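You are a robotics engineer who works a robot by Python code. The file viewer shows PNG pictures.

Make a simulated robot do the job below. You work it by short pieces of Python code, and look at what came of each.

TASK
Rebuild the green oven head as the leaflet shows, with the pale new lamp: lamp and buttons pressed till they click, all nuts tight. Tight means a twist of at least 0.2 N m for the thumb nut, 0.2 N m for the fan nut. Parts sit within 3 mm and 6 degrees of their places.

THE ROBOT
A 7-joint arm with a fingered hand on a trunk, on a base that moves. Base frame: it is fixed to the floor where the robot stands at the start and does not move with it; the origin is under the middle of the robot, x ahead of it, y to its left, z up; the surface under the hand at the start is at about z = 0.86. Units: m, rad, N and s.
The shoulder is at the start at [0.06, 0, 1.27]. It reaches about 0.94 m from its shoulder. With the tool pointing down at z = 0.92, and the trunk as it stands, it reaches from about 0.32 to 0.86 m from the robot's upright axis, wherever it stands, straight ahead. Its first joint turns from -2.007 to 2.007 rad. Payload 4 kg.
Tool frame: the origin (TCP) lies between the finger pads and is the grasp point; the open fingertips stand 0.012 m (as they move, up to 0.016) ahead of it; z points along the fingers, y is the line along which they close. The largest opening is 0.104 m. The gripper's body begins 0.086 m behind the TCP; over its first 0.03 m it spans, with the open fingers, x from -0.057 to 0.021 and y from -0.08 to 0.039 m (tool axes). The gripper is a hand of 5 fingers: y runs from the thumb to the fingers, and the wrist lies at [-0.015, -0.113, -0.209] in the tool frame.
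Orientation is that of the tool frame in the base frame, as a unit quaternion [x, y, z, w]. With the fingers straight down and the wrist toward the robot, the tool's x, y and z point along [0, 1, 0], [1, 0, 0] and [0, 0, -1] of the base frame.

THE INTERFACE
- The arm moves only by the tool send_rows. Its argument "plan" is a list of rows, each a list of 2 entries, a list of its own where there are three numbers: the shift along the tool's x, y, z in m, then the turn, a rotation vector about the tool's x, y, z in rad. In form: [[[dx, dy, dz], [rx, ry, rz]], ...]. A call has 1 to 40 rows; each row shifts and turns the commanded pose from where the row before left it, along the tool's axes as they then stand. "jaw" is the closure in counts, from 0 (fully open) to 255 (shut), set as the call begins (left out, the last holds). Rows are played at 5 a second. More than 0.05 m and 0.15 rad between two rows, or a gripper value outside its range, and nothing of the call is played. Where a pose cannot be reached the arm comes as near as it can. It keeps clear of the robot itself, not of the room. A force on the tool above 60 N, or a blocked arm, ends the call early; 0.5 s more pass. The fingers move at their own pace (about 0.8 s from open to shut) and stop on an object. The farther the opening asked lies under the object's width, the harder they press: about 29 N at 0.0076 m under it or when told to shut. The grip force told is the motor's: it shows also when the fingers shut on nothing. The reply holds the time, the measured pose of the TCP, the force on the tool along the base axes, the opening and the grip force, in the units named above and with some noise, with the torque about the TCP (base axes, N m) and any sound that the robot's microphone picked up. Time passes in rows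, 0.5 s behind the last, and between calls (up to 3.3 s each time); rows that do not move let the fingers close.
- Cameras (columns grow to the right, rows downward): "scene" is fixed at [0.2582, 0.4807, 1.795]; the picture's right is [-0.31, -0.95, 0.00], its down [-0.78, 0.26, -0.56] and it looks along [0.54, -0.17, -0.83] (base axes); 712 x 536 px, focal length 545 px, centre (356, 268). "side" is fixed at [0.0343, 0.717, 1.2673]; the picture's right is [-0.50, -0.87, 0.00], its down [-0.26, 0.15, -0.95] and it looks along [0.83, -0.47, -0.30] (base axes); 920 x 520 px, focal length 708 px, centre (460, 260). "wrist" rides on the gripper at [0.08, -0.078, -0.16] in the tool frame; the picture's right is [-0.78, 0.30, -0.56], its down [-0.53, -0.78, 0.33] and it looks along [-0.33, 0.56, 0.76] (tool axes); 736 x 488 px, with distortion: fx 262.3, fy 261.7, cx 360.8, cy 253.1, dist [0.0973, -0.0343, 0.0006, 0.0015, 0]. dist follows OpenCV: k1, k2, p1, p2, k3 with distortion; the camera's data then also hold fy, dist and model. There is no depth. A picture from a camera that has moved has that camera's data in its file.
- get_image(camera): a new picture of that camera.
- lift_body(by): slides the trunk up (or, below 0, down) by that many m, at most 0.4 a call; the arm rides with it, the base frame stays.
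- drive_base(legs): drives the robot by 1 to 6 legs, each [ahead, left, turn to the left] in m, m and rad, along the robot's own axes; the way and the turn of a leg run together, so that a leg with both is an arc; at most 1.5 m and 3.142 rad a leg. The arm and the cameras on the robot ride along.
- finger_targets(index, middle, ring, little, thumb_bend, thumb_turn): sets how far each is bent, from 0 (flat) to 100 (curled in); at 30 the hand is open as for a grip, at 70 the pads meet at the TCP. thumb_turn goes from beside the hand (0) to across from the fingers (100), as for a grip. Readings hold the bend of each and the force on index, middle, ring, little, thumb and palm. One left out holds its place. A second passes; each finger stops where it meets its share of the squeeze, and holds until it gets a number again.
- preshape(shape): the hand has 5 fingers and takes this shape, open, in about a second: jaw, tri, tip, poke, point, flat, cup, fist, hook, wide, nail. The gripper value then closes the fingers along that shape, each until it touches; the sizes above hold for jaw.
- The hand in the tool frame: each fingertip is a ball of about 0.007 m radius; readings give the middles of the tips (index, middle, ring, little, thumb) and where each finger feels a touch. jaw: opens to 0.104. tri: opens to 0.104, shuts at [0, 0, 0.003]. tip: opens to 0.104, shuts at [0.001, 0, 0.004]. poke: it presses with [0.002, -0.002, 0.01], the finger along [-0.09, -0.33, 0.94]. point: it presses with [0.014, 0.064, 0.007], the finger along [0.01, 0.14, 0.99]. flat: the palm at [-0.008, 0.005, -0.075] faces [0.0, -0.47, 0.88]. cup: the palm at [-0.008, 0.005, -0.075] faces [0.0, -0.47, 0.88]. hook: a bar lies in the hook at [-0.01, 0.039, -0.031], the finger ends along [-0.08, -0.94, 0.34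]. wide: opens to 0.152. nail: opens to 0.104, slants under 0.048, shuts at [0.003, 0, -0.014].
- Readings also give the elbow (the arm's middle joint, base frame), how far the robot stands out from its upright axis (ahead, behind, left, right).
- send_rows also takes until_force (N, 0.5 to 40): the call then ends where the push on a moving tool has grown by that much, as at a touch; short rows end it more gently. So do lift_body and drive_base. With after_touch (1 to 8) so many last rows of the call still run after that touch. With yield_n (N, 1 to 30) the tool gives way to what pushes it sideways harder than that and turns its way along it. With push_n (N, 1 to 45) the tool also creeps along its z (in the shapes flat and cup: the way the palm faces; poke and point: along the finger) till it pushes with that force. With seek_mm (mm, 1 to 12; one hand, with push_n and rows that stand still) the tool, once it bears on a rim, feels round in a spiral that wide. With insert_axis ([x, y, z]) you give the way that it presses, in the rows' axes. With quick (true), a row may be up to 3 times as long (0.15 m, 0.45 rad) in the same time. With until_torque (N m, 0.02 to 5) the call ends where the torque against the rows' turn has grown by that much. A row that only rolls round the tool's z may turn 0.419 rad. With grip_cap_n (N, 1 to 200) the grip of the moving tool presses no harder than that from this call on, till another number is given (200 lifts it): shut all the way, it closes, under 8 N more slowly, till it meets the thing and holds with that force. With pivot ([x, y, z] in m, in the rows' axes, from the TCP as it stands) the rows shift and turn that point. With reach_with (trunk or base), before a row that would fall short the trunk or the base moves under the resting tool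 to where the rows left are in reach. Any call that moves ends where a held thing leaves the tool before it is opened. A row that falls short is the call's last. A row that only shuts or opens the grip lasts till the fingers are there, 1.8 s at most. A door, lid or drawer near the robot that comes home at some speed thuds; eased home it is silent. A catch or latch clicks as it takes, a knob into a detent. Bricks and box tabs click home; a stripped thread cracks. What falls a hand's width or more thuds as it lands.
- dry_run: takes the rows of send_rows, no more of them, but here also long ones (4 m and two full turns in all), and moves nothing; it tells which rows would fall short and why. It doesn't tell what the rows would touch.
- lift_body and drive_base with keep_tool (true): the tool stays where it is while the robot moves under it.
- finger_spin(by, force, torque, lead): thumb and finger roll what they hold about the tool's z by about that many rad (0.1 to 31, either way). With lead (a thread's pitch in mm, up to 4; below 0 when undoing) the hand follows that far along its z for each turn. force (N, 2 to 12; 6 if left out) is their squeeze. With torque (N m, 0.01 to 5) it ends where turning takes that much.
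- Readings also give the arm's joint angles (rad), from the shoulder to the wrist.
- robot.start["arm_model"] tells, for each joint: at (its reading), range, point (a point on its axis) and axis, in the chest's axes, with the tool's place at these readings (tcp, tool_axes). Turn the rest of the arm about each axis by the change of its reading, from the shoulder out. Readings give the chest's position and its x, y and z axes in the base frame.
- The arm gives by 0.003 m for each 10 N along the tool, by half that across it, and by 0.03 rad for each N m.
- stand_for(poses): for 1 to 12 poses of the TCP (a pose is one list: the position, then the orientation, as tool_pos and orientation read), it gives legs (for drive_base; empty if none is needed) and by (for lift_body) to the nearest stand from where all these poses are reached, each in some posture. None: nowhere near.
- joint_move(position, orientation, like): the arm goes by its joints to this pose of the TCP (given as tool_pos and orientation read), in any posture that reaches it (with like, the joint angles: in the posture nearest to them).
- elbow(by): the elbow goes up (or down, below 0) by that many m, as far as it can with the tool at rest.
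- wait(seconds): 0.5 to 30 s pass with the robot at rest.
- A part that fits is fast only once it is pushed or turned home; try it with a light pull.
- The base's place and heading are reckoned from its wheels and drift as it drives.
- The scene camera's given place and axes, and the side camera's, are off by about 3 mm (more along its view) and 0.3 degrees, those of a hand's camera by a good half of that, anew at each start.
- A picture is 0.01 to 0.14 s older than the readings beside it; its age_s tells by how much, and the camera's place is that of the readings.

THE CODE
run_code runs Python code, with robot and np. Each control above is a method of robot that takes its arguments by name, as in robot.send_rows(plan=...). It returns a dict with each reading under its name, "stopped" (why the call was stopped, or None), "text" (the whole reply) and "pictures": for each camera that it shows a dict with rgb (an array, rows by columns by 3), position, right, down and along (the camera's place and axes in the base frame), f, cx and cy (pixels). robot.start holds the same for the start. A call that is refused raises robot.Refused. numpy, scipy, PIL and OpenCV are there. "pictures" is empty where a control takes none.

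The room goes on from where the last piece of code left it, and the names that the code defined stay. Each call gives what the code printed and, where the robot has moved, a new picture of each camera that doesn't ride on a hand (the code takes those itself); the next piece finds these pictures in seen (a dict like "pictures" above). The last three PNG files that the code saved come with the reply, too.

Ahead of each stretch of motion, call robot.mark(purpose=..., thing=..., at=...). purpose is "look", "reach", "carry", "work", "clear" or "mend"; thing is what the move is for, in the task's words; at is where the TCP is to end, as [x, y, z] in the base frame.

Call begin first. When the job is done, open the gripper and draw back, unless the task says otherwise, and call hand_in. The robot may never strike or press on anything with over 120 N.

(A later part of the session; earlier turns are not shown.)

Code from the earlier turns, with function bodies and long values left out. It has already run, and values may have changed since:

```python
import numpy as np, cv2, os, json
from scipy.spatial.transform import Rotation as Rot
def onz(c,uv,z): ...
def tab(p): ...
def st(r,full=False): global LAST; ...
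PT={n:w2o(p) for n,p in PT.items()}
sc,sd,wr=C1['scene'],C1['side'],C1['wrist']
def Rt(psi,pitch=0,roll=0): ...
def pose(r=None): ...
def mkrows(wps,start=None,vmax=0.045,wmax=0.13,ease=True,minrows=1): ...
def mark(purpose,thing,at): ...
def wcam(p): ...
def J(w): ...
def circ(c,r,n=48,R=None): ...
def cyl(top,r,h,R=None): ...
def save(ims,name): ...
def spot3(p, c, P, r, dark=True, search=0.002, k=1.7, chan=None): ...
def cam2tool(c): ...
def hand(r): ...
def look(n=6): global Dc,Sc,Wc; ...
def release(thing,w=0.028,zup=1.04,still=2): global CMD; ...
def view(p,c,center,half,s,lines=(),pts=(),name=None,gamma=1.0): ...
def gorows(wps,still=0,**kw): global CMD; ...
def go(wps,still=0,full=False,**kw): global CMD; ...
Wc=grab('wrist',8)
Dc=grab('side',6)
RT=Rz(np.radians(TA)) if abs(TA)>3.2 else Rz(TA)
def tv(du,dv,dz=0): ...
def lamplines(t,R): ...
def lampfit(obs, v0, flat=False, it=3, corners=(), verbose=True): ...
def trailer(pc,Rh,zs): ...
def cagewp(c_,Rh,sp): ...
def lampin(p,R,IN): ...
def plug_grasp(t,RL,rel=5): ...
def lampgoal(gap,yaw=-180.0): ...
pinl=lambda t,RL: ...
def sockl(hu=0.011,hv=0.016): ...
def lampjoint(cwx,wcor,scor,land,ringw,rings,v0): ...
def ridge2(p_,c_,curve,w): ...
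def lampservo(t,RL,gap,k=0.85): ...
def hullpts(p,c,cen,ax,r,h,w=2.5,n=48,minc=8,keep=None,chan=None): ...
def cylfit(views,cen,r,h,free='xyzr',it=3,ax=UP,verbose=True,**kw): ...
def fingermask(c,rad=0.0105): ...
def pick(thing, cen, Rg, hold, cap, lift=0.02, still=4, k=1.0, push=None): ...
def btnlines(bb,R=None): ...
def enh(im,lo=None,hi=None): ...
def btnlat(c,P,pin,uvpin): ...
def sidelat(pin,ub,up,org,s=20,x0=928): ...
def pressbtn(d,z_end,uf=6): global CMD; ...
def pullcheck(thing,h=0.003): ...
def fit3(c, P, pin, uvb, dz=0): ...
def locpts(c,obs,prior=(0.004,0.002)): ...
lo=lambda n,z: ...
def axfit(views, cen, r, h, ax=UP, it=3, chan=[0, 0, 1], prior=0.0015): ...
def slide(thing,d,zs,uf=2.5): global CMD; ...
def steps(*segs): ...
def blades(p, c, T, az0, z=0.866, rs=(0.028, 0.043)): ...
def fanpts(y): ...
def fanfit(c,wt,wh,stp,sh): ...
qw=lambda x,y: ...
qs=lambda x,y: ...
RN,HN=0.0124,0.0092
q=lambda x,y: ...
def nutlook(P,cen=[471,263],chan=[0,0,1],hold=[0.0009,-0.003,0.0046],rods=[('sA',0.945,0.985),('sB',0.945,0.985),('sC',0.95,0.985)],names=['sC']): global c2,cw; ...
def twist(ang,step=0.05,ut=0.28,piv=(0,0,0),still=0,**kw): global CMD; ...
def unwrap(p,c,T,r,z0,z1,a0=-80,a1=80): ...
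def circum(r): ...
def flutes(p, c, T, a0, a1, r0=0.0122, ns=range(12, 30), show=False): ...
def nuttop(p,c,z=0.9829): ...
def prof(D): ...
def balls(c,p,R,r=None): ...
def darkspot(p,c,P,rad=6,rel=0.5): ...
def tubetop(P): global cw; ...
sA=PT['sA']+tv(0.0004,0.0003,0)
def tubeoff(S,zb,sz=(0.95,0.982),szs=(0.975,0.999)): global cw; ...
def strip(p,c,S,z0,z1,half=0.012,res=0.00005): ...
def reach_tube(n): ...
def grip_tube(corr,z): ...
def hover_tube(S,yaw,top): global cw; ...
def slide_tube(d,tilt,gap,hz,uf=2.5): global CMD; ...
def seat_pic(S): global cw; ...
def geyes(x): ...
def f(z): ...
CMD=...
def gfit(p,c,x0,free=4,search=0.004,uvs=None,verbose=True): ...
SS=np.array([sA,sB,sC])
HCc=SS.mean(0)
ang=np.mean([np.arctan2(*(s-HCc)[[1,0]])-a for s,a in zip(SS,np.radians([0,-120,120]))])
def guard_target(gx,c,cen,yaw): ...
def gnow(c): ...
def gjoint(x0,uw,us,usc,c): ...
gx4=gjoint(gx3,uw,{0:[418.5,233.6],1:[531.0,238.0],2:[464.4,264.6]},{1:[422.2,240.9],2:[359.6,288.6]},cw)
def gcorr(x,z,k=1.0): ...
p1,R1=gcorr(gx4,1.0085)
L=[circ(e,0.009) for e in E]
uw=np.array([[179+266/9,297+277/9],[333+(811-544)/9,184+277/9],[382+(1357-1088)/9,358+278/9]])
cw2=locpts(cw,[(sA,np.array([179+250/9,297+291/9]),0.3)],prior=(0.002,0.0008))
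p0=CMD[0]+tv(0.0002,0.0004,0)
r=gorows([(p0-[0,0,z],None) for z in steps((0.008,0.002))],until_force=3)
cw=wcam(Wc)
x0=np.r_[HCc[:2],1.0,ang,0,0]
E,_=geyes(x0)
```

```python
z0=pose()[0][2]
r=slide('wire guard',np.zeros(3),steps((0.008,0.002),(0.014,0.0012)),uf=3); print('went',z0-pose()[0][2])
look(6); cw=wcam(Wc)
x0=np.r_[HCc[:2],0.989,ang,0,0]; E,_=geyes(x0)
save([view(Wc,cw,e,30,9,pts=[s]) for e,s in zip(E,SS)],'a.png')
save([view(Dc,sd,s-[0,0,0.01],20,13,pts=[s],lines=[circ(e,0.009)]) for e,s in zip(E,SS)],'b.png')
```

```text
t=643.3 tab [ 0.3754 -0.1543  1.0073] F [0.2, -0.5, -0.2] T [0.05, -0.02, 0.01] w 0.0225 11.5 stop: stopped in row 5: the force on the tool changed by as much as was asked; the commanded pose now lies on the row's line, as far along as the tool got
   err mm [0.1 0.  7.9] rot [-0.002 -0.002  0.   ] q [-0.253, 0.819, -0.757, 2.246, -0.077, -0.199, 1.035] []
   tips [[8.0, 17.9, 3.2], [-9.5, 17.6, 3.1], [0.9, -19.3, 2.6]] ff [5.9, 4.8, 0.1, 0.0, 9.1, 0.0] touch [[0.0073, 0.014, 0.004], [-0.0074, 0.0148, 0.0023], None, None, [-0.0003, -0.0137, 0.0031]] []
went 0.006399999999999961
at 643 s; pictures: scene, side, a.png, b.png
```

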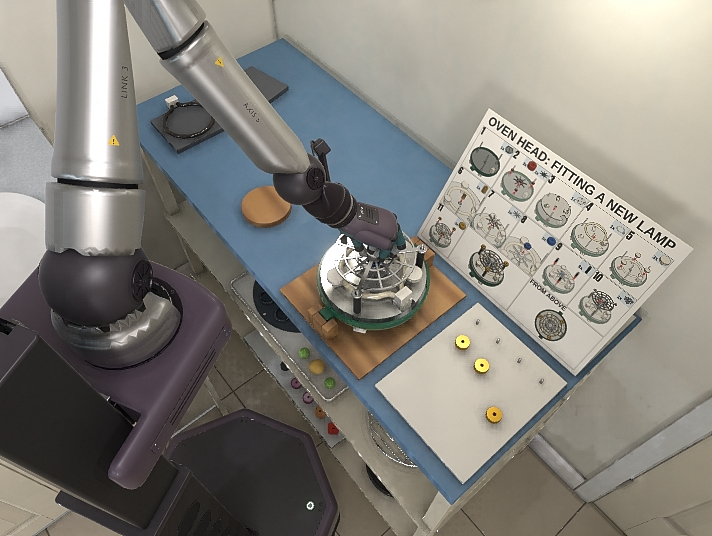

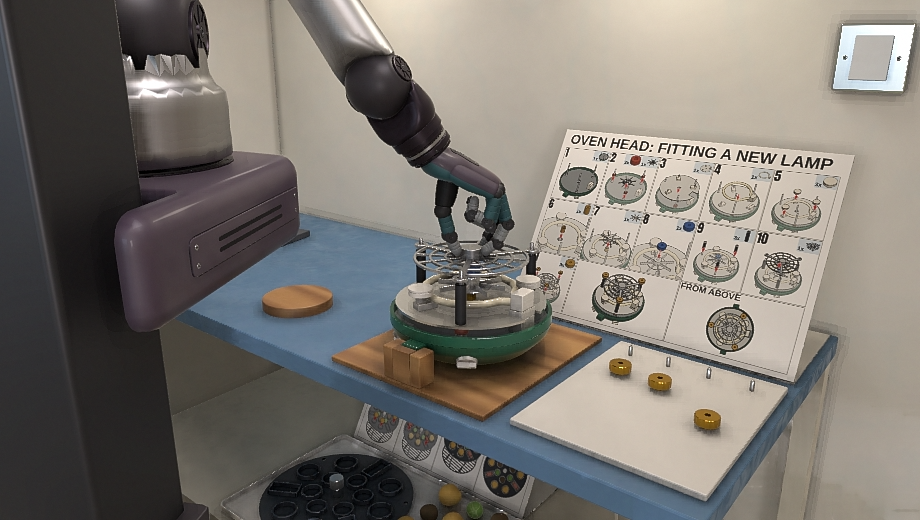

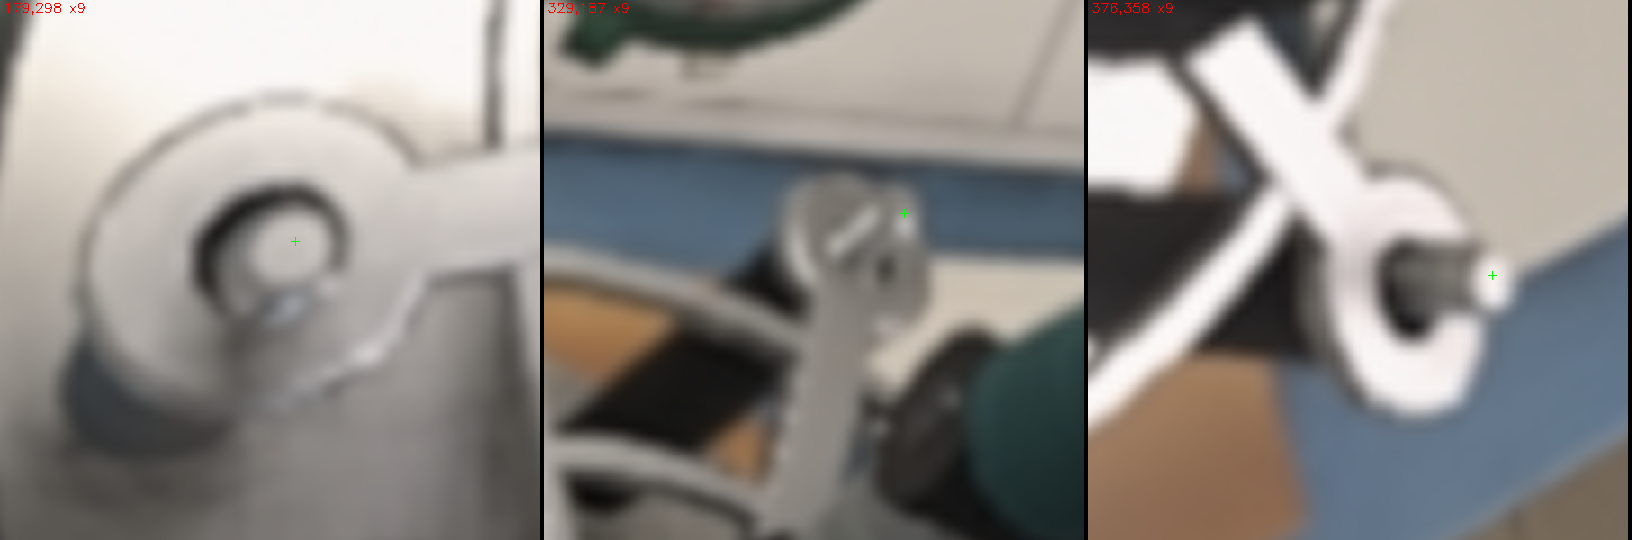

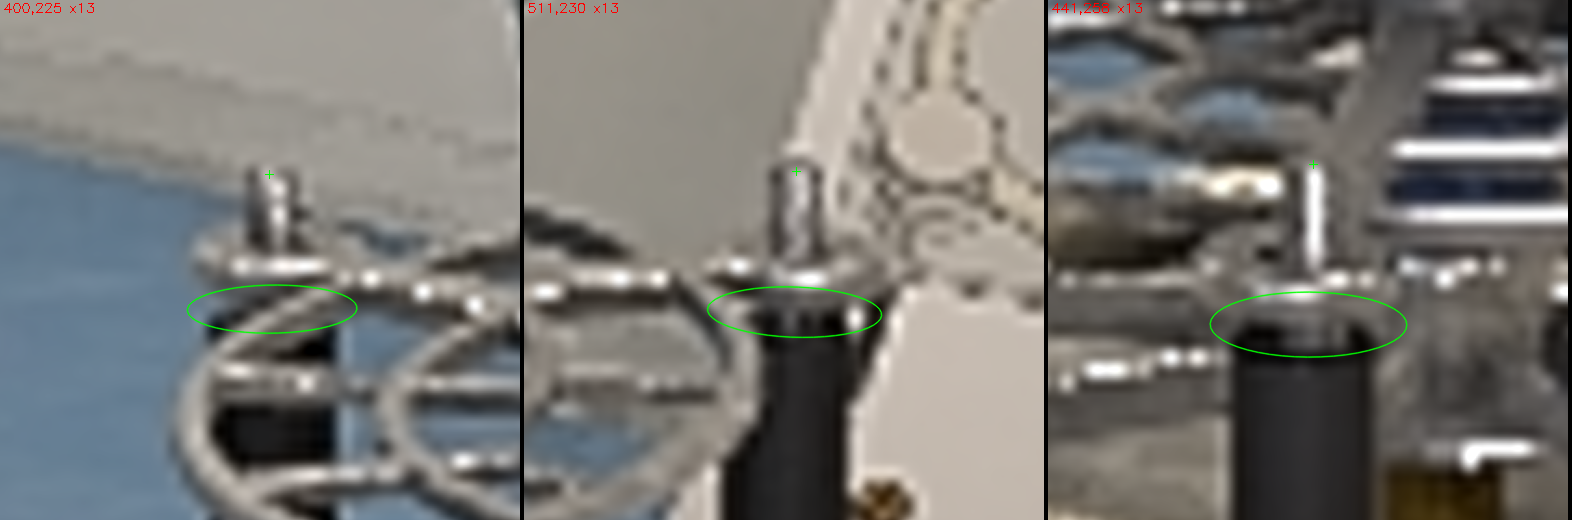

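```python
look(10); cw=wcam(Wc)
ims=[view(Wc,cw,c_,20,14) for c_ in [[209,327],[362,214],[412,389]]]; save([enh(i) for i in ims],'a.png')
```

```text
at 643 s; pictures: a.png
```

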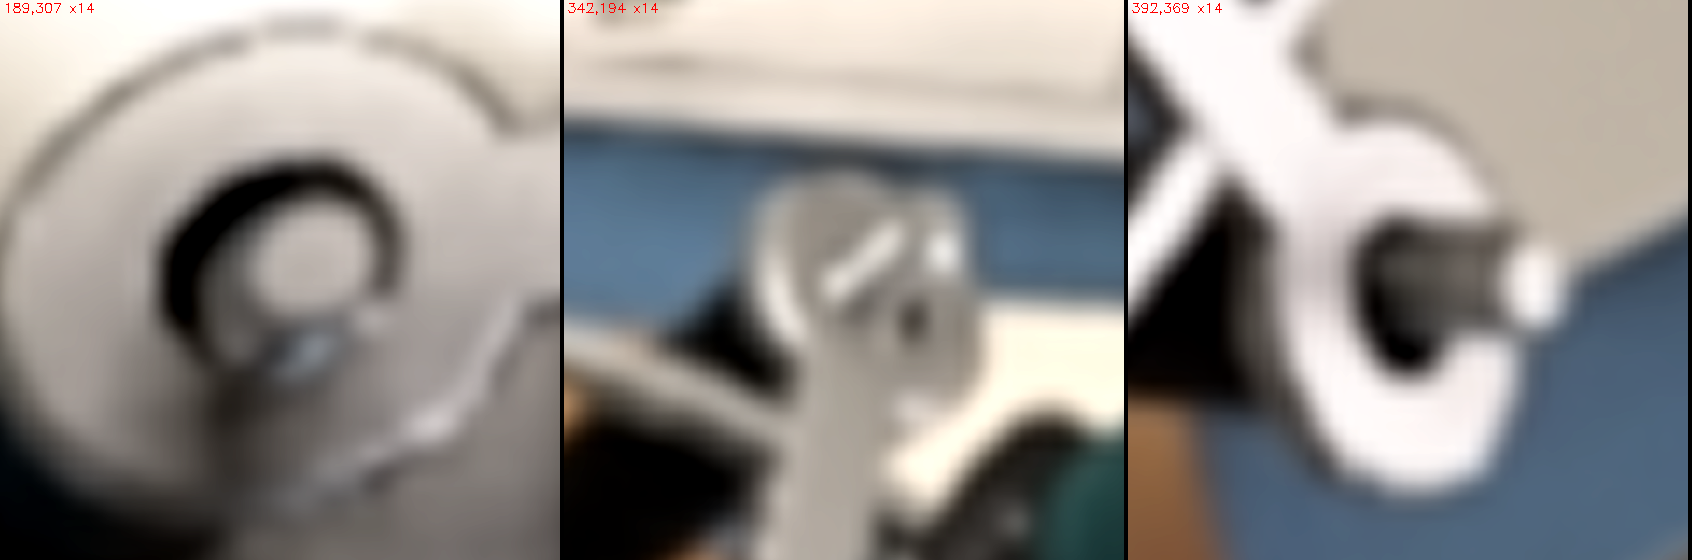

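```python
o0=np.array([[189,307],[342,194],[392,369]]); x_=np.array([[0,0],[564,0],[1128,0]])
top=o0+(np.array([[312,259],[930,238],[1533,287]])-x_)/14
eye=o0+(np.array([[281,274],[872,287],[1405,296]])-x_)/14
cw2=locpts(cw,[(s*[1,1,0]+[0,0,1.0043],t,0.25) for s,t in zip(SS,top)],prior=(0.003,0.001))
x0=np.r_[HCc[:2],0.994,ang,0,0]
gx6,_=gfit(Wc,cw2,x0,free=4,uvs=eye); print(np.round((geyes(gx6)[0]-SS)@RT*1e3,2))
for z in [0.9935,0.995]: print(z,[np.round((onz(cw2,e,z)-s)@RT*1e3,2)[:2].tolist() for e,s in zip(eye,SS)])
```

```text
corr [ 0.0024  0.0013  0.0023 -0.0002 -0.     -0.0002] [[-0.1, 0.1], [0.4, 0.1], [-0.1, -0.2]]
guard [ 0.3756 -0.1559  0.9962] yaw -0.8 tilt [0. 0.] res [-0.16 -0.13 -0.12  0.43  0.33 -0.18] scores None in tool mm [ 1.   0.9 12.6] px [[209.1, 326.6], [364.0, 214.5], [411.8, 390.1]]
[[ 0.04 -0.75 -7.47]
 [-0.39 -0.29 -8.09]
 [ 1.51  0.35 -8.23]]
0.9935 [[-0.36, -0.98], [-3.08, -2.24], [-0.46, 1.24]]
0.995 [[-0.17, -0.8], [-1.75, -1.41], [0.85, 0.75]]
at 643 s; pictures: none, as the robot has not moved
```

```python
p0=CMD[0]+tv(-0.0001,0.0001,0); R1=Rot.from_rotvec([0,0,np.radians(0.65)]).as_matrix()@CMD[1]; z0=pose()[0][2]
wp=[(p0+[0,0,0.0007],R1),(p0+[0,0,0.0007],None)]+[(p0-[0,0,z],None) for z in steps((0.008,0.0012))]
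r=gorows(wp,until_force=3.5); hand(r); print('went',z0-pose()[0][2])
if r['stopped']: CMD=[np.r_[p0[:2],CMD[0][2]-0.001],R1]
def gpics():
    global cw
    look(8); cw=wcam(Wc)
    x0=np.r_[HCc[:2],0.9895,ang,0,0]; E,_=geyes(x0)
    save([enh(view(Wc,cw,c_,20,14)) for c_ in [[209,327],[362,214],[412,389]]],'a.png')
    save([view(Dc,sd,s-[0,0,0.01],20,13,pts=[s],lines=[circ(e,0.009)]) for e,s in zip(E,SS)],'b.png')
gpics()
```

```text
t=645.0 tab [ 0.3752 -0.1538  1.0071] F [0.2, 0.6, -0.4] T [0.02, -0.01, 0.02] w 0.0211 11.0 stop: stopped in row 6: the force on the tool changed by as much as was asked; the commanded pose now lies on the row's line, as far along as the tool got
   err mm [-0.1  0.4  8.8] rot [ 0.     0.002 -0.001] q [-0.248, 0.82, -0.752, 2.246, -0.08, -0.204, 1.03] []
   tips [[9.0, 19.0, 3.7], [-10.3, 18.0, 4.6], [0.9, -19.3, 2.6]] ff [5.6, 4.6, 0.1, 0.1, 9.2, 0.1] touch [[0.0072, 0.0143, 0.0043], [-0.0062, 0.0138, 0.0039], None, None, [0.0003, -0.0146, 0.0025]] []
went 0.00019999999999997797
at 645 s; pictures: scene, side, a.png, b.png
```

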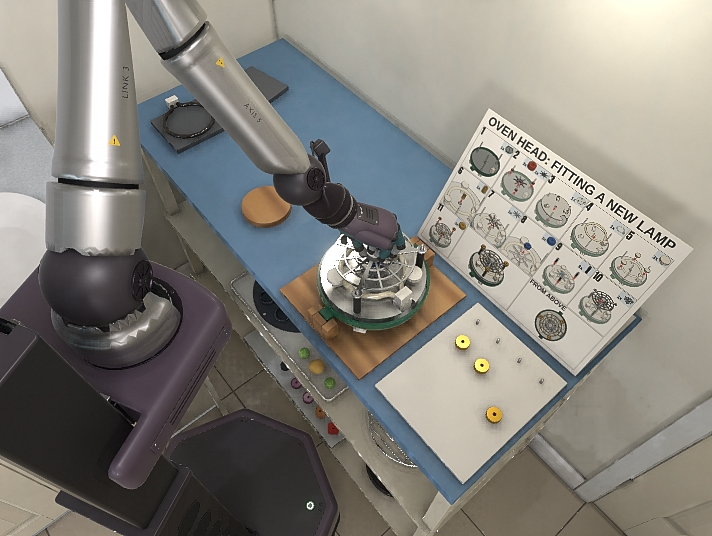

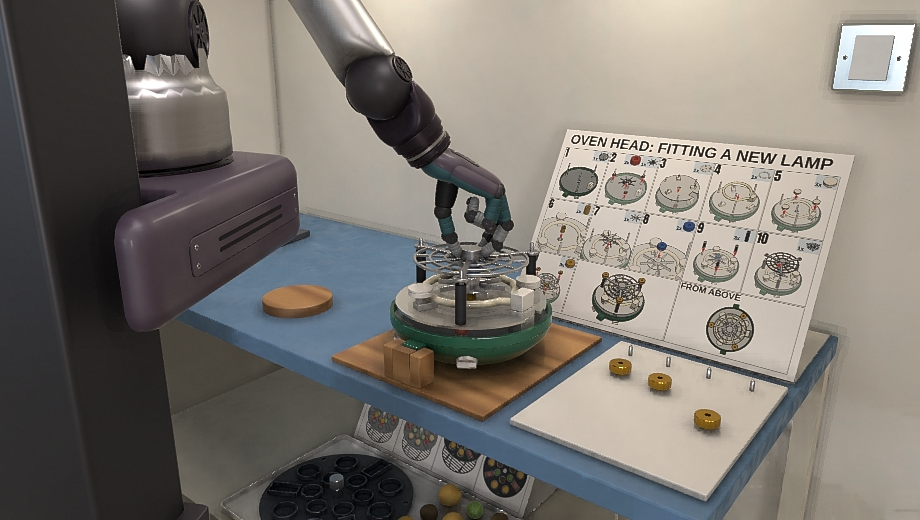

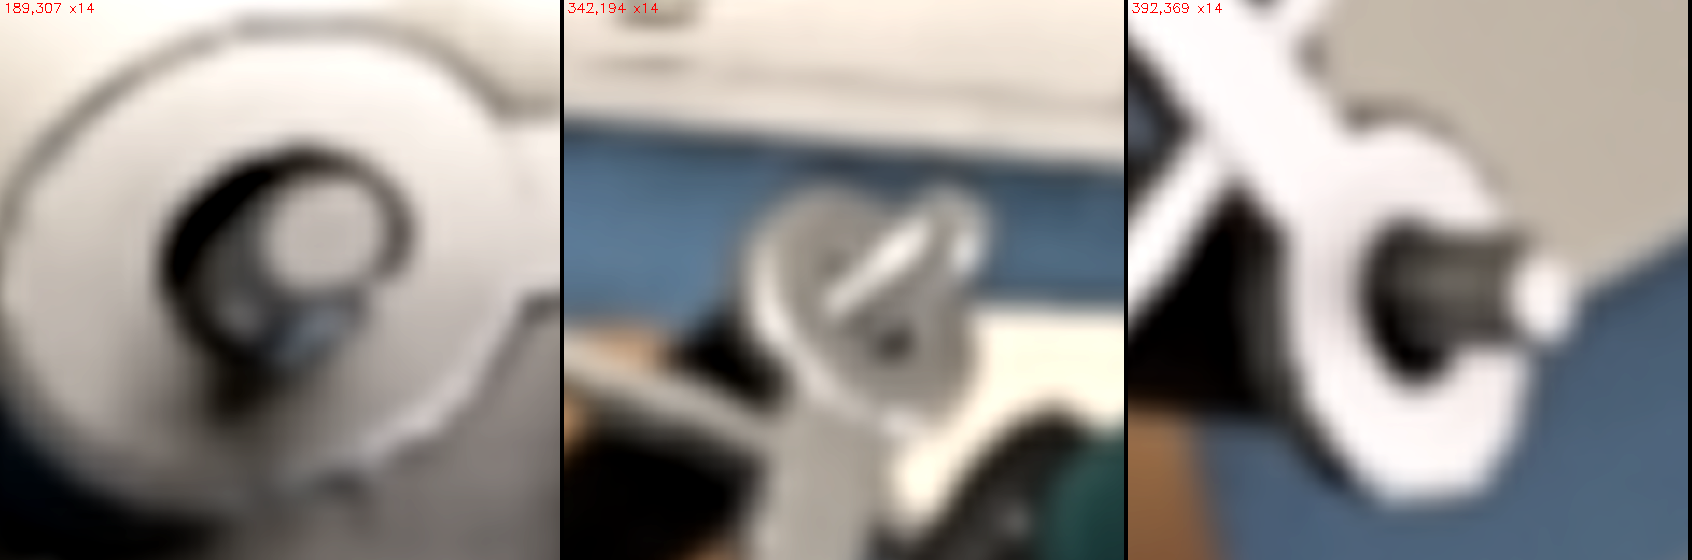

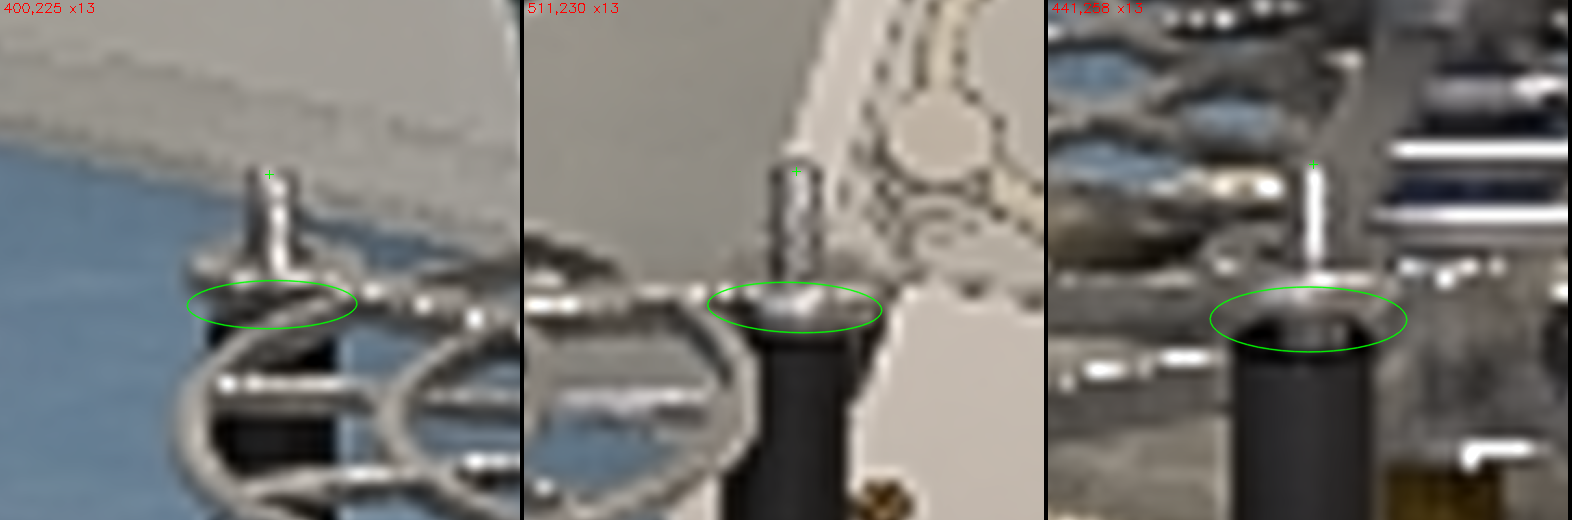

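```python
p0=CMD[0]+tv(-0.0002,-0.0003,0); R1=Rot.from_rotvec([0,0,np.radians(0.55)]).as_matrix()@CMD[1]; z0=pose()[0][2]
wp=[(p0+[0,0,0.0006],R1),(p0+[0,0,0.0006],None)]+[(p0-[0,0,z],None) for z in steps((0.007,0.0012))]
r=gorows(wp,until_force=4); hand(r); print('went',z0-pose()[0][2])
if r['stopped']: CMD=[np.r_[p0[:2],CMD[0][2]-0.001],R1]
gpics()
```

```text
t=647.1 tab [ 0.376  -0.1556  1.0047] F [0.5, -0.4, -0.8] T [-0.02, -0.01, -0.04] w 0.0215 10.8 stop: stopped in row 8: the force on the tool changed by as much as was asked; the commanded pose now lies on the row's line, as far along as the tool got
   err mm [ 1.4 -0.7  5.6] rot [-0.003 -0.006 -0.004] q [-0.232, 0.827, -0.74, 2.248, -0.084, -0.229, 1.028] []
   tips [[7.8, 17.2, 3.5], [-8.9, 17.1, 4.1], [0.0, -18.1, 2.4]] ff [4.5, 4.5, 0.0, 0.0, 8.7, 0.0] touch [[0.0075, 0.0136, 0.0043], [-0.0044, 0.0145, 0.0097], None, None, [-0.0001, -0.0135, 0.0036]] []
went 0.0024000000000001798
at 647 s; pictures: scene, side, a.png, b.png
```

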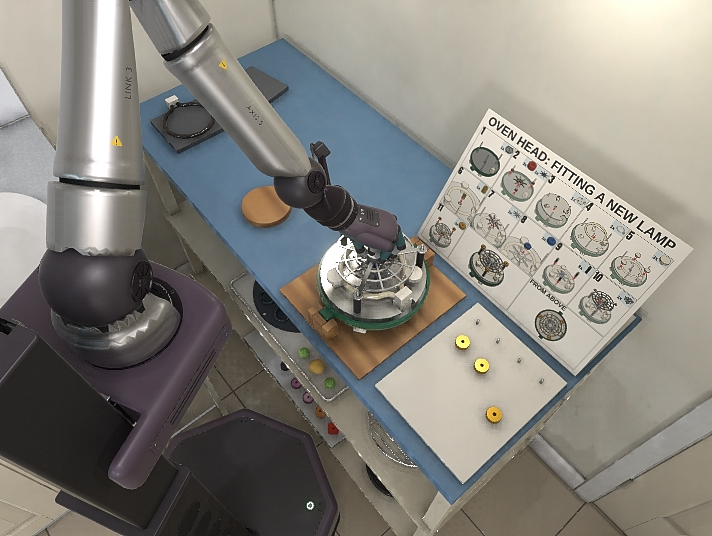

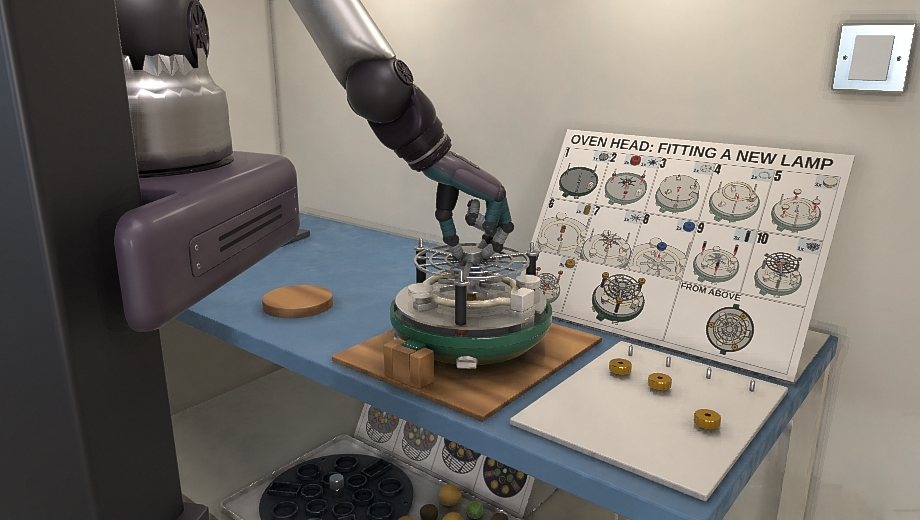

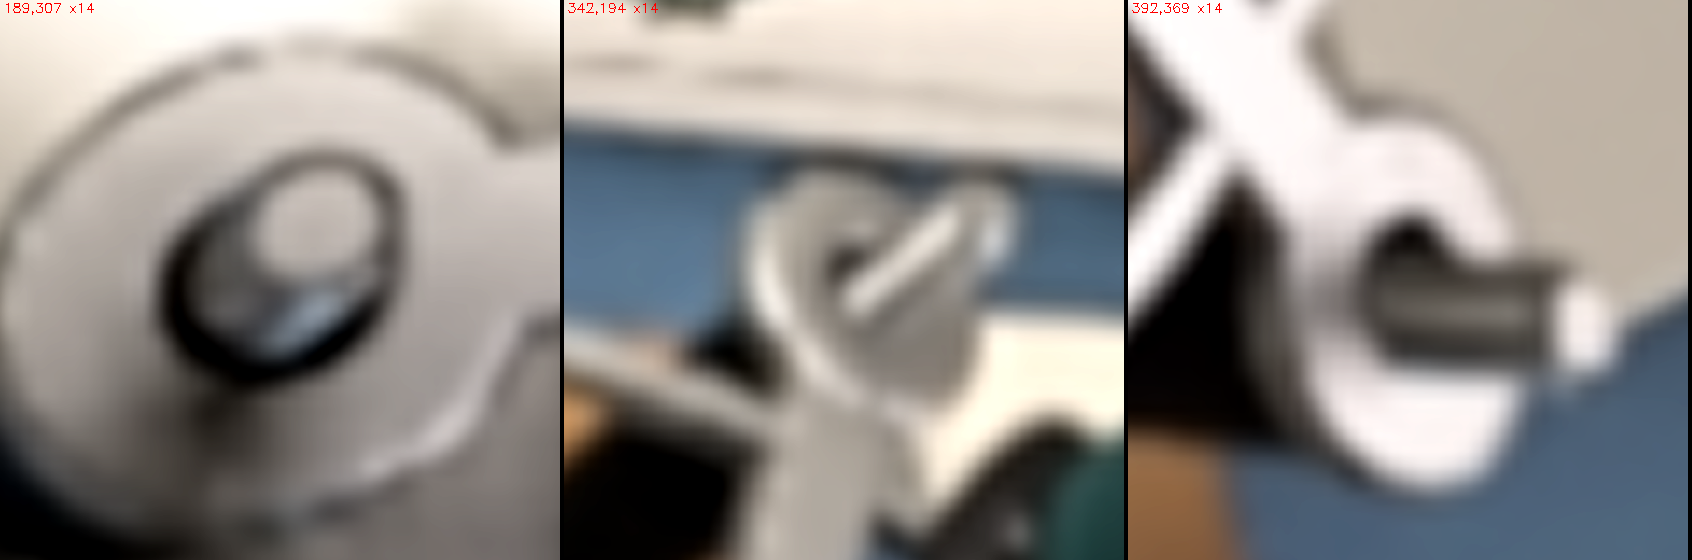

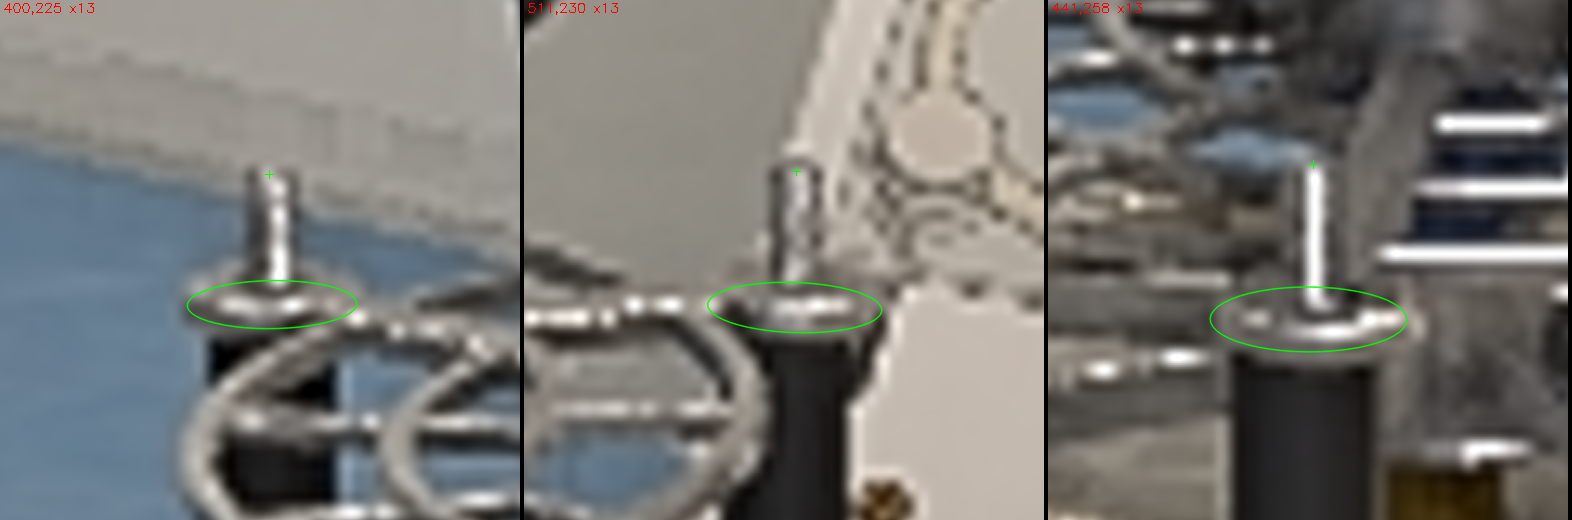

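```python
release('wire guard',w=0.036,zup=1.035)
Rg=Rt(-162); HNUT=np.array([0.0005,-0.002,0.0])
def nut_hover(n): return PT[n]*[1,1,0]+[0,0,0.90]-Rg@HNUT
hv=nut_hover('nut1'); p0=CMD[0]
wp=[((p0*0.45+hv*0.55)*[1,1,0]+[0,0,1.035],Rt(-152)),(hv+[0,0,0.07],Rg)]
t=robot.dry_run(plan=mkrows(wp,vmax=0.04)[0])['text']; assert t.startswith('every row is in reach'),t
mark('reach','thumb nut',PT['nut1'])
r=go(wp,vmax=0.04)
r=st(robot.preshape(shape='tip'))
r=go([(hv+[0,0,0.02],Rg,0.02),(hv,Rg,0.01)],jaw=J(0.037),still=1); hand(r)
look(8); cw=wcam(Wc); pc_,Rc_=cam2tool(cw); pk,Rk=pose()
L=cyl(PT['nut1'],RN,HN)
save([view(Wc,cw,PT['nut1'],60,7,lines=L+balls(cw,pc_,Rc_)[::2]),view(Dc,sd,PT['nut1']+[0,0,0.008],40,10.5,lines=L+balls(sd,pk,Rk)[::2])],'a.png')
save([view(Dc,sd,s-[0,0,0.01],20,13,pts=[s],lines=[circ(s*[1,1,0]+[0,0,0.9895],0.009)]) for s in SS],'b.png')
```

```text
t=649.2 tab [ 0.3749 -0.1547  1.0347] F [-0.5, 0.1, 0.7] T [-0.01, 0.02, 0.01] w 0.037 0.0 stop: None
[]
t=651.4 tab [ 0.1784 -0.2081  0.9678] F [-0.4, -0.4, -0.1] T [-0.04, 0.0, 0.03] w 0.037 0.0 stop: None
   rows 8 err mm [ 0.7 -0.2 -2.2] rot [-0.002  0.001 -0.002] q [0.257, 1.059, -0.707, 1.808, 0.084, 0.12, 1.107] []
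t=652.3 tab [ 0.1786 -0.208   0.9679] F [0.8, 0.5, 0.0] T [-0.03, 0.0, 0.01] w 0.0989 0.1 stop: None
t=654.2 tab [ 0.175  -0.2076  0.9007] F [0.3, -0.2, -0.1] T [0.02, -0.01, -0.01] w 0.0375 0.1 stop: None
   rows 6 err mm [-2.6 -1.   0.7] rot [-0.002  0.001 -0.002] q [0.283, 1.239, -0.665, 1.733, 0.141, 0.038, 1.152] []
   tips [[0.1, 25.0, 3.3], [-9.2, -3.8, -47.4], [0.2, -26.0, 3.6]] ff [0.0, 0.1, 0.0, 0.1, 0.1, 0.1] touch None []
at 654 s; pictures: scene, side, a.png, b.png
```

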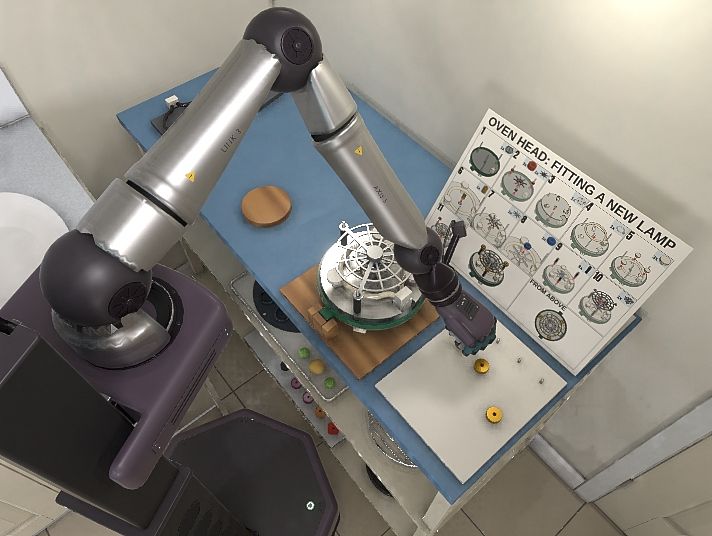

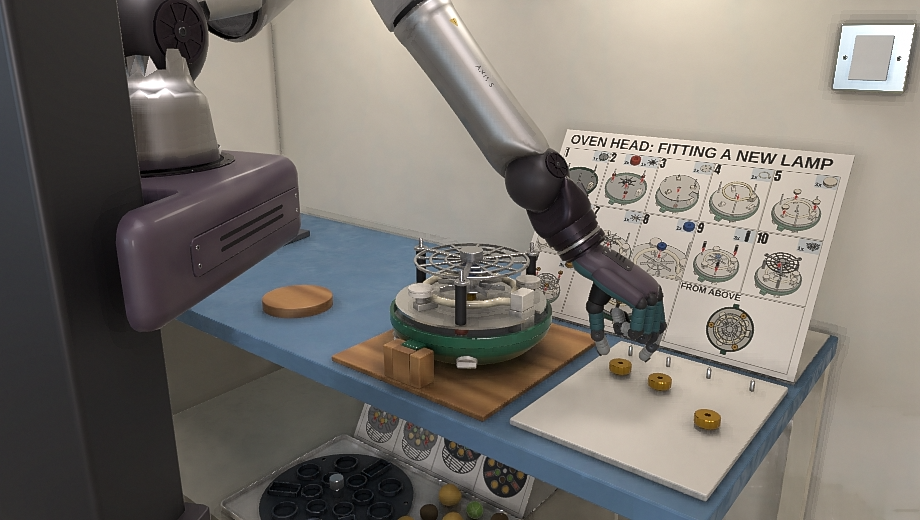

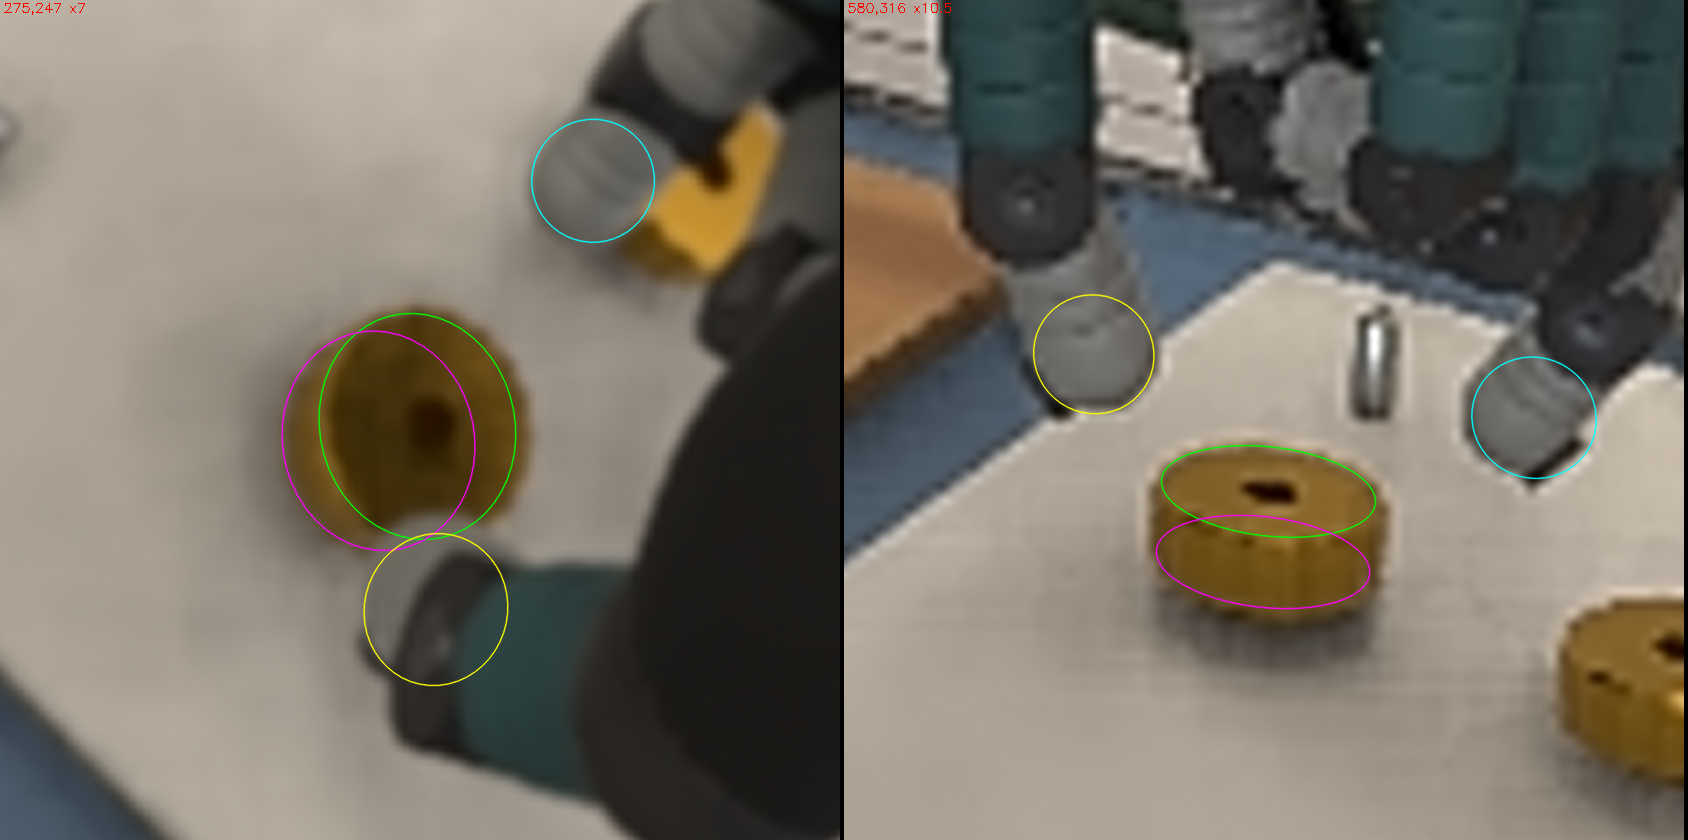

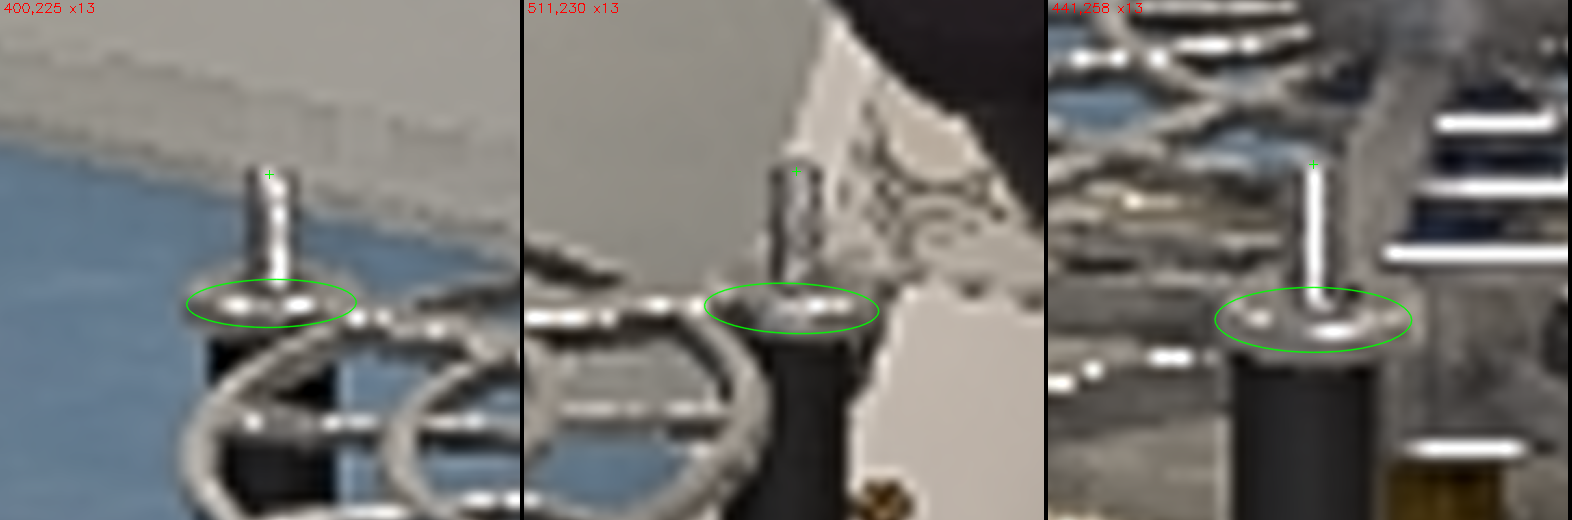

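```python
BR=[-1,0,1]
for n in ['nut1','nut2','nut3']:
    x,D=cylfit([(Dc,sd,2.5),(Sc,sc,2.5)] if n=='nut3' else [(Dc,sd,2.5)],PT[n]-[0,0,0.0052],0.0137,0.0105,free='xyzrh' if n=='nut3' else 'xzrh',chan=BR)
RB,HB=0.0137,0.0105
def nuttop(P):
    global cw
    cw=wcam(Wc); uv,s=spot3(Wc,cw,P,0.0028,search=0.005,chan=[1,0.5,0]); Tw=onz(cw,uv,P[2])
    pc_,Rc_=cam2tool(cw); pk,Rk=pose()
    print('score',round(s),'top by wrist',tab(Tw),'in tool (cam) mm',np.round(Rc_.T@(Tw-pc_)*1e3,1),' fixed cams in tool (kin)',np.round(Rk.T@(P-pk)*1e3,1),' vs CMD',np.round(CMD[1].T@(P-CMD[0])*1e3,1))
    return Tw
Tw=nuttop(PT['nut1'])
save([view(Wc,cw,Tw,30,12,lines=cyl(Tw,RB,HB),pts=[Tw]),view(Dc,sd,PT['nut3'],22,16,lines=cyl(PT['nut3'],RB,HB))],'a.png')
```

```text
cyl [ 0.1797 -0.2074  0.8774] r,h [12.46 10.01] rms 0.3 [48]
   cyl [ 0.1243 -0.1994  0.8774] r,h [12.75  9.16] rms 0.29 [48]
   cyl [ 0.0494 -0.1508  0.8762] r,h [12.37 10.02] rms 0.43 [48, 48]
score 30 top by wrist [ 0.1786 -0.2064  0.8824] in tool (cam) mm [ 0.8 -3.  19.5]  fixed cams in tool (kin) [ 1.4 -4.7 18.3]  vs CMD [ 0.5 -2.  17.6]
at 654 s; pictures: a.png
```

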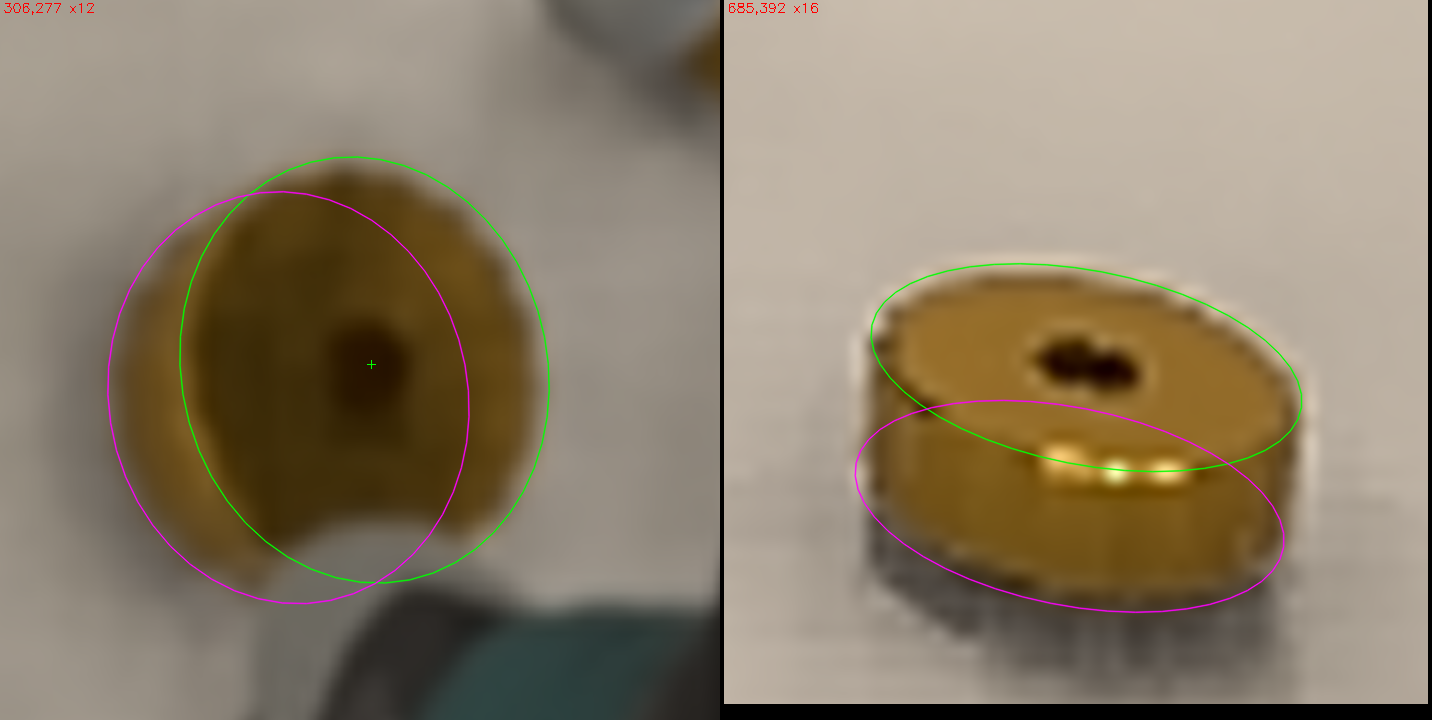

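```python
RB,HB=0.0128,0.010
def nut_down(corr,z):
    g=CMD[0]+CMD[1]@np.array([corr[0],corr[1],0]); g[2]=z
    r=go([(g+[0,0,0.006],Rg,0.007),(g,Rg,0.003)],until_force=3); assert not r['stopped']
def nut_pic(P):
    look(6); Tw=nuttop(P); pc_,Rc_=cam2tool(cw); pk,Rk=pose()
    save([view(Wc,cw,Tw,45,9,lines=cyl(Tw,RB,HB)[:1]+balls(cw,pc_,Rc_)[::2]),view(Dc,sd,P,30,13.5,lines=cyl(P,RB,HB)[:1]+balls(sd,pk,Rk)[::2])],'a.png'); return Tw
nut_down((0.0004,-0.0019),0.8812); Tw=nut_pic(PT['nut1'])
```

```text
t=655.6 tab [ 0.1798 -0.2078  0.8824] F [-0.1, 0.4, -0.9] T [0.01, 0.03, 0.03] w 0.0382 0.0 stop: None
   rows 5 err mm [ 0.2 -0.4  1.2] rot [-0.002  0.001 -0.002] q [0.276, 1.292, -0.658, 1.709, 0.161, 0.024, 1.168] []
score 28 top by wrist [ 0.1798 -0.2082  0.8824] in tool (cam) mm [ 0.1 -0.9  0.2]  fixed cams in tool (kin) [-0.3 -0.2 -0. ]  vs CMD [ 0.1 -0.1 -1.2]
at 656 s; pictures: scene, side, a.png
```

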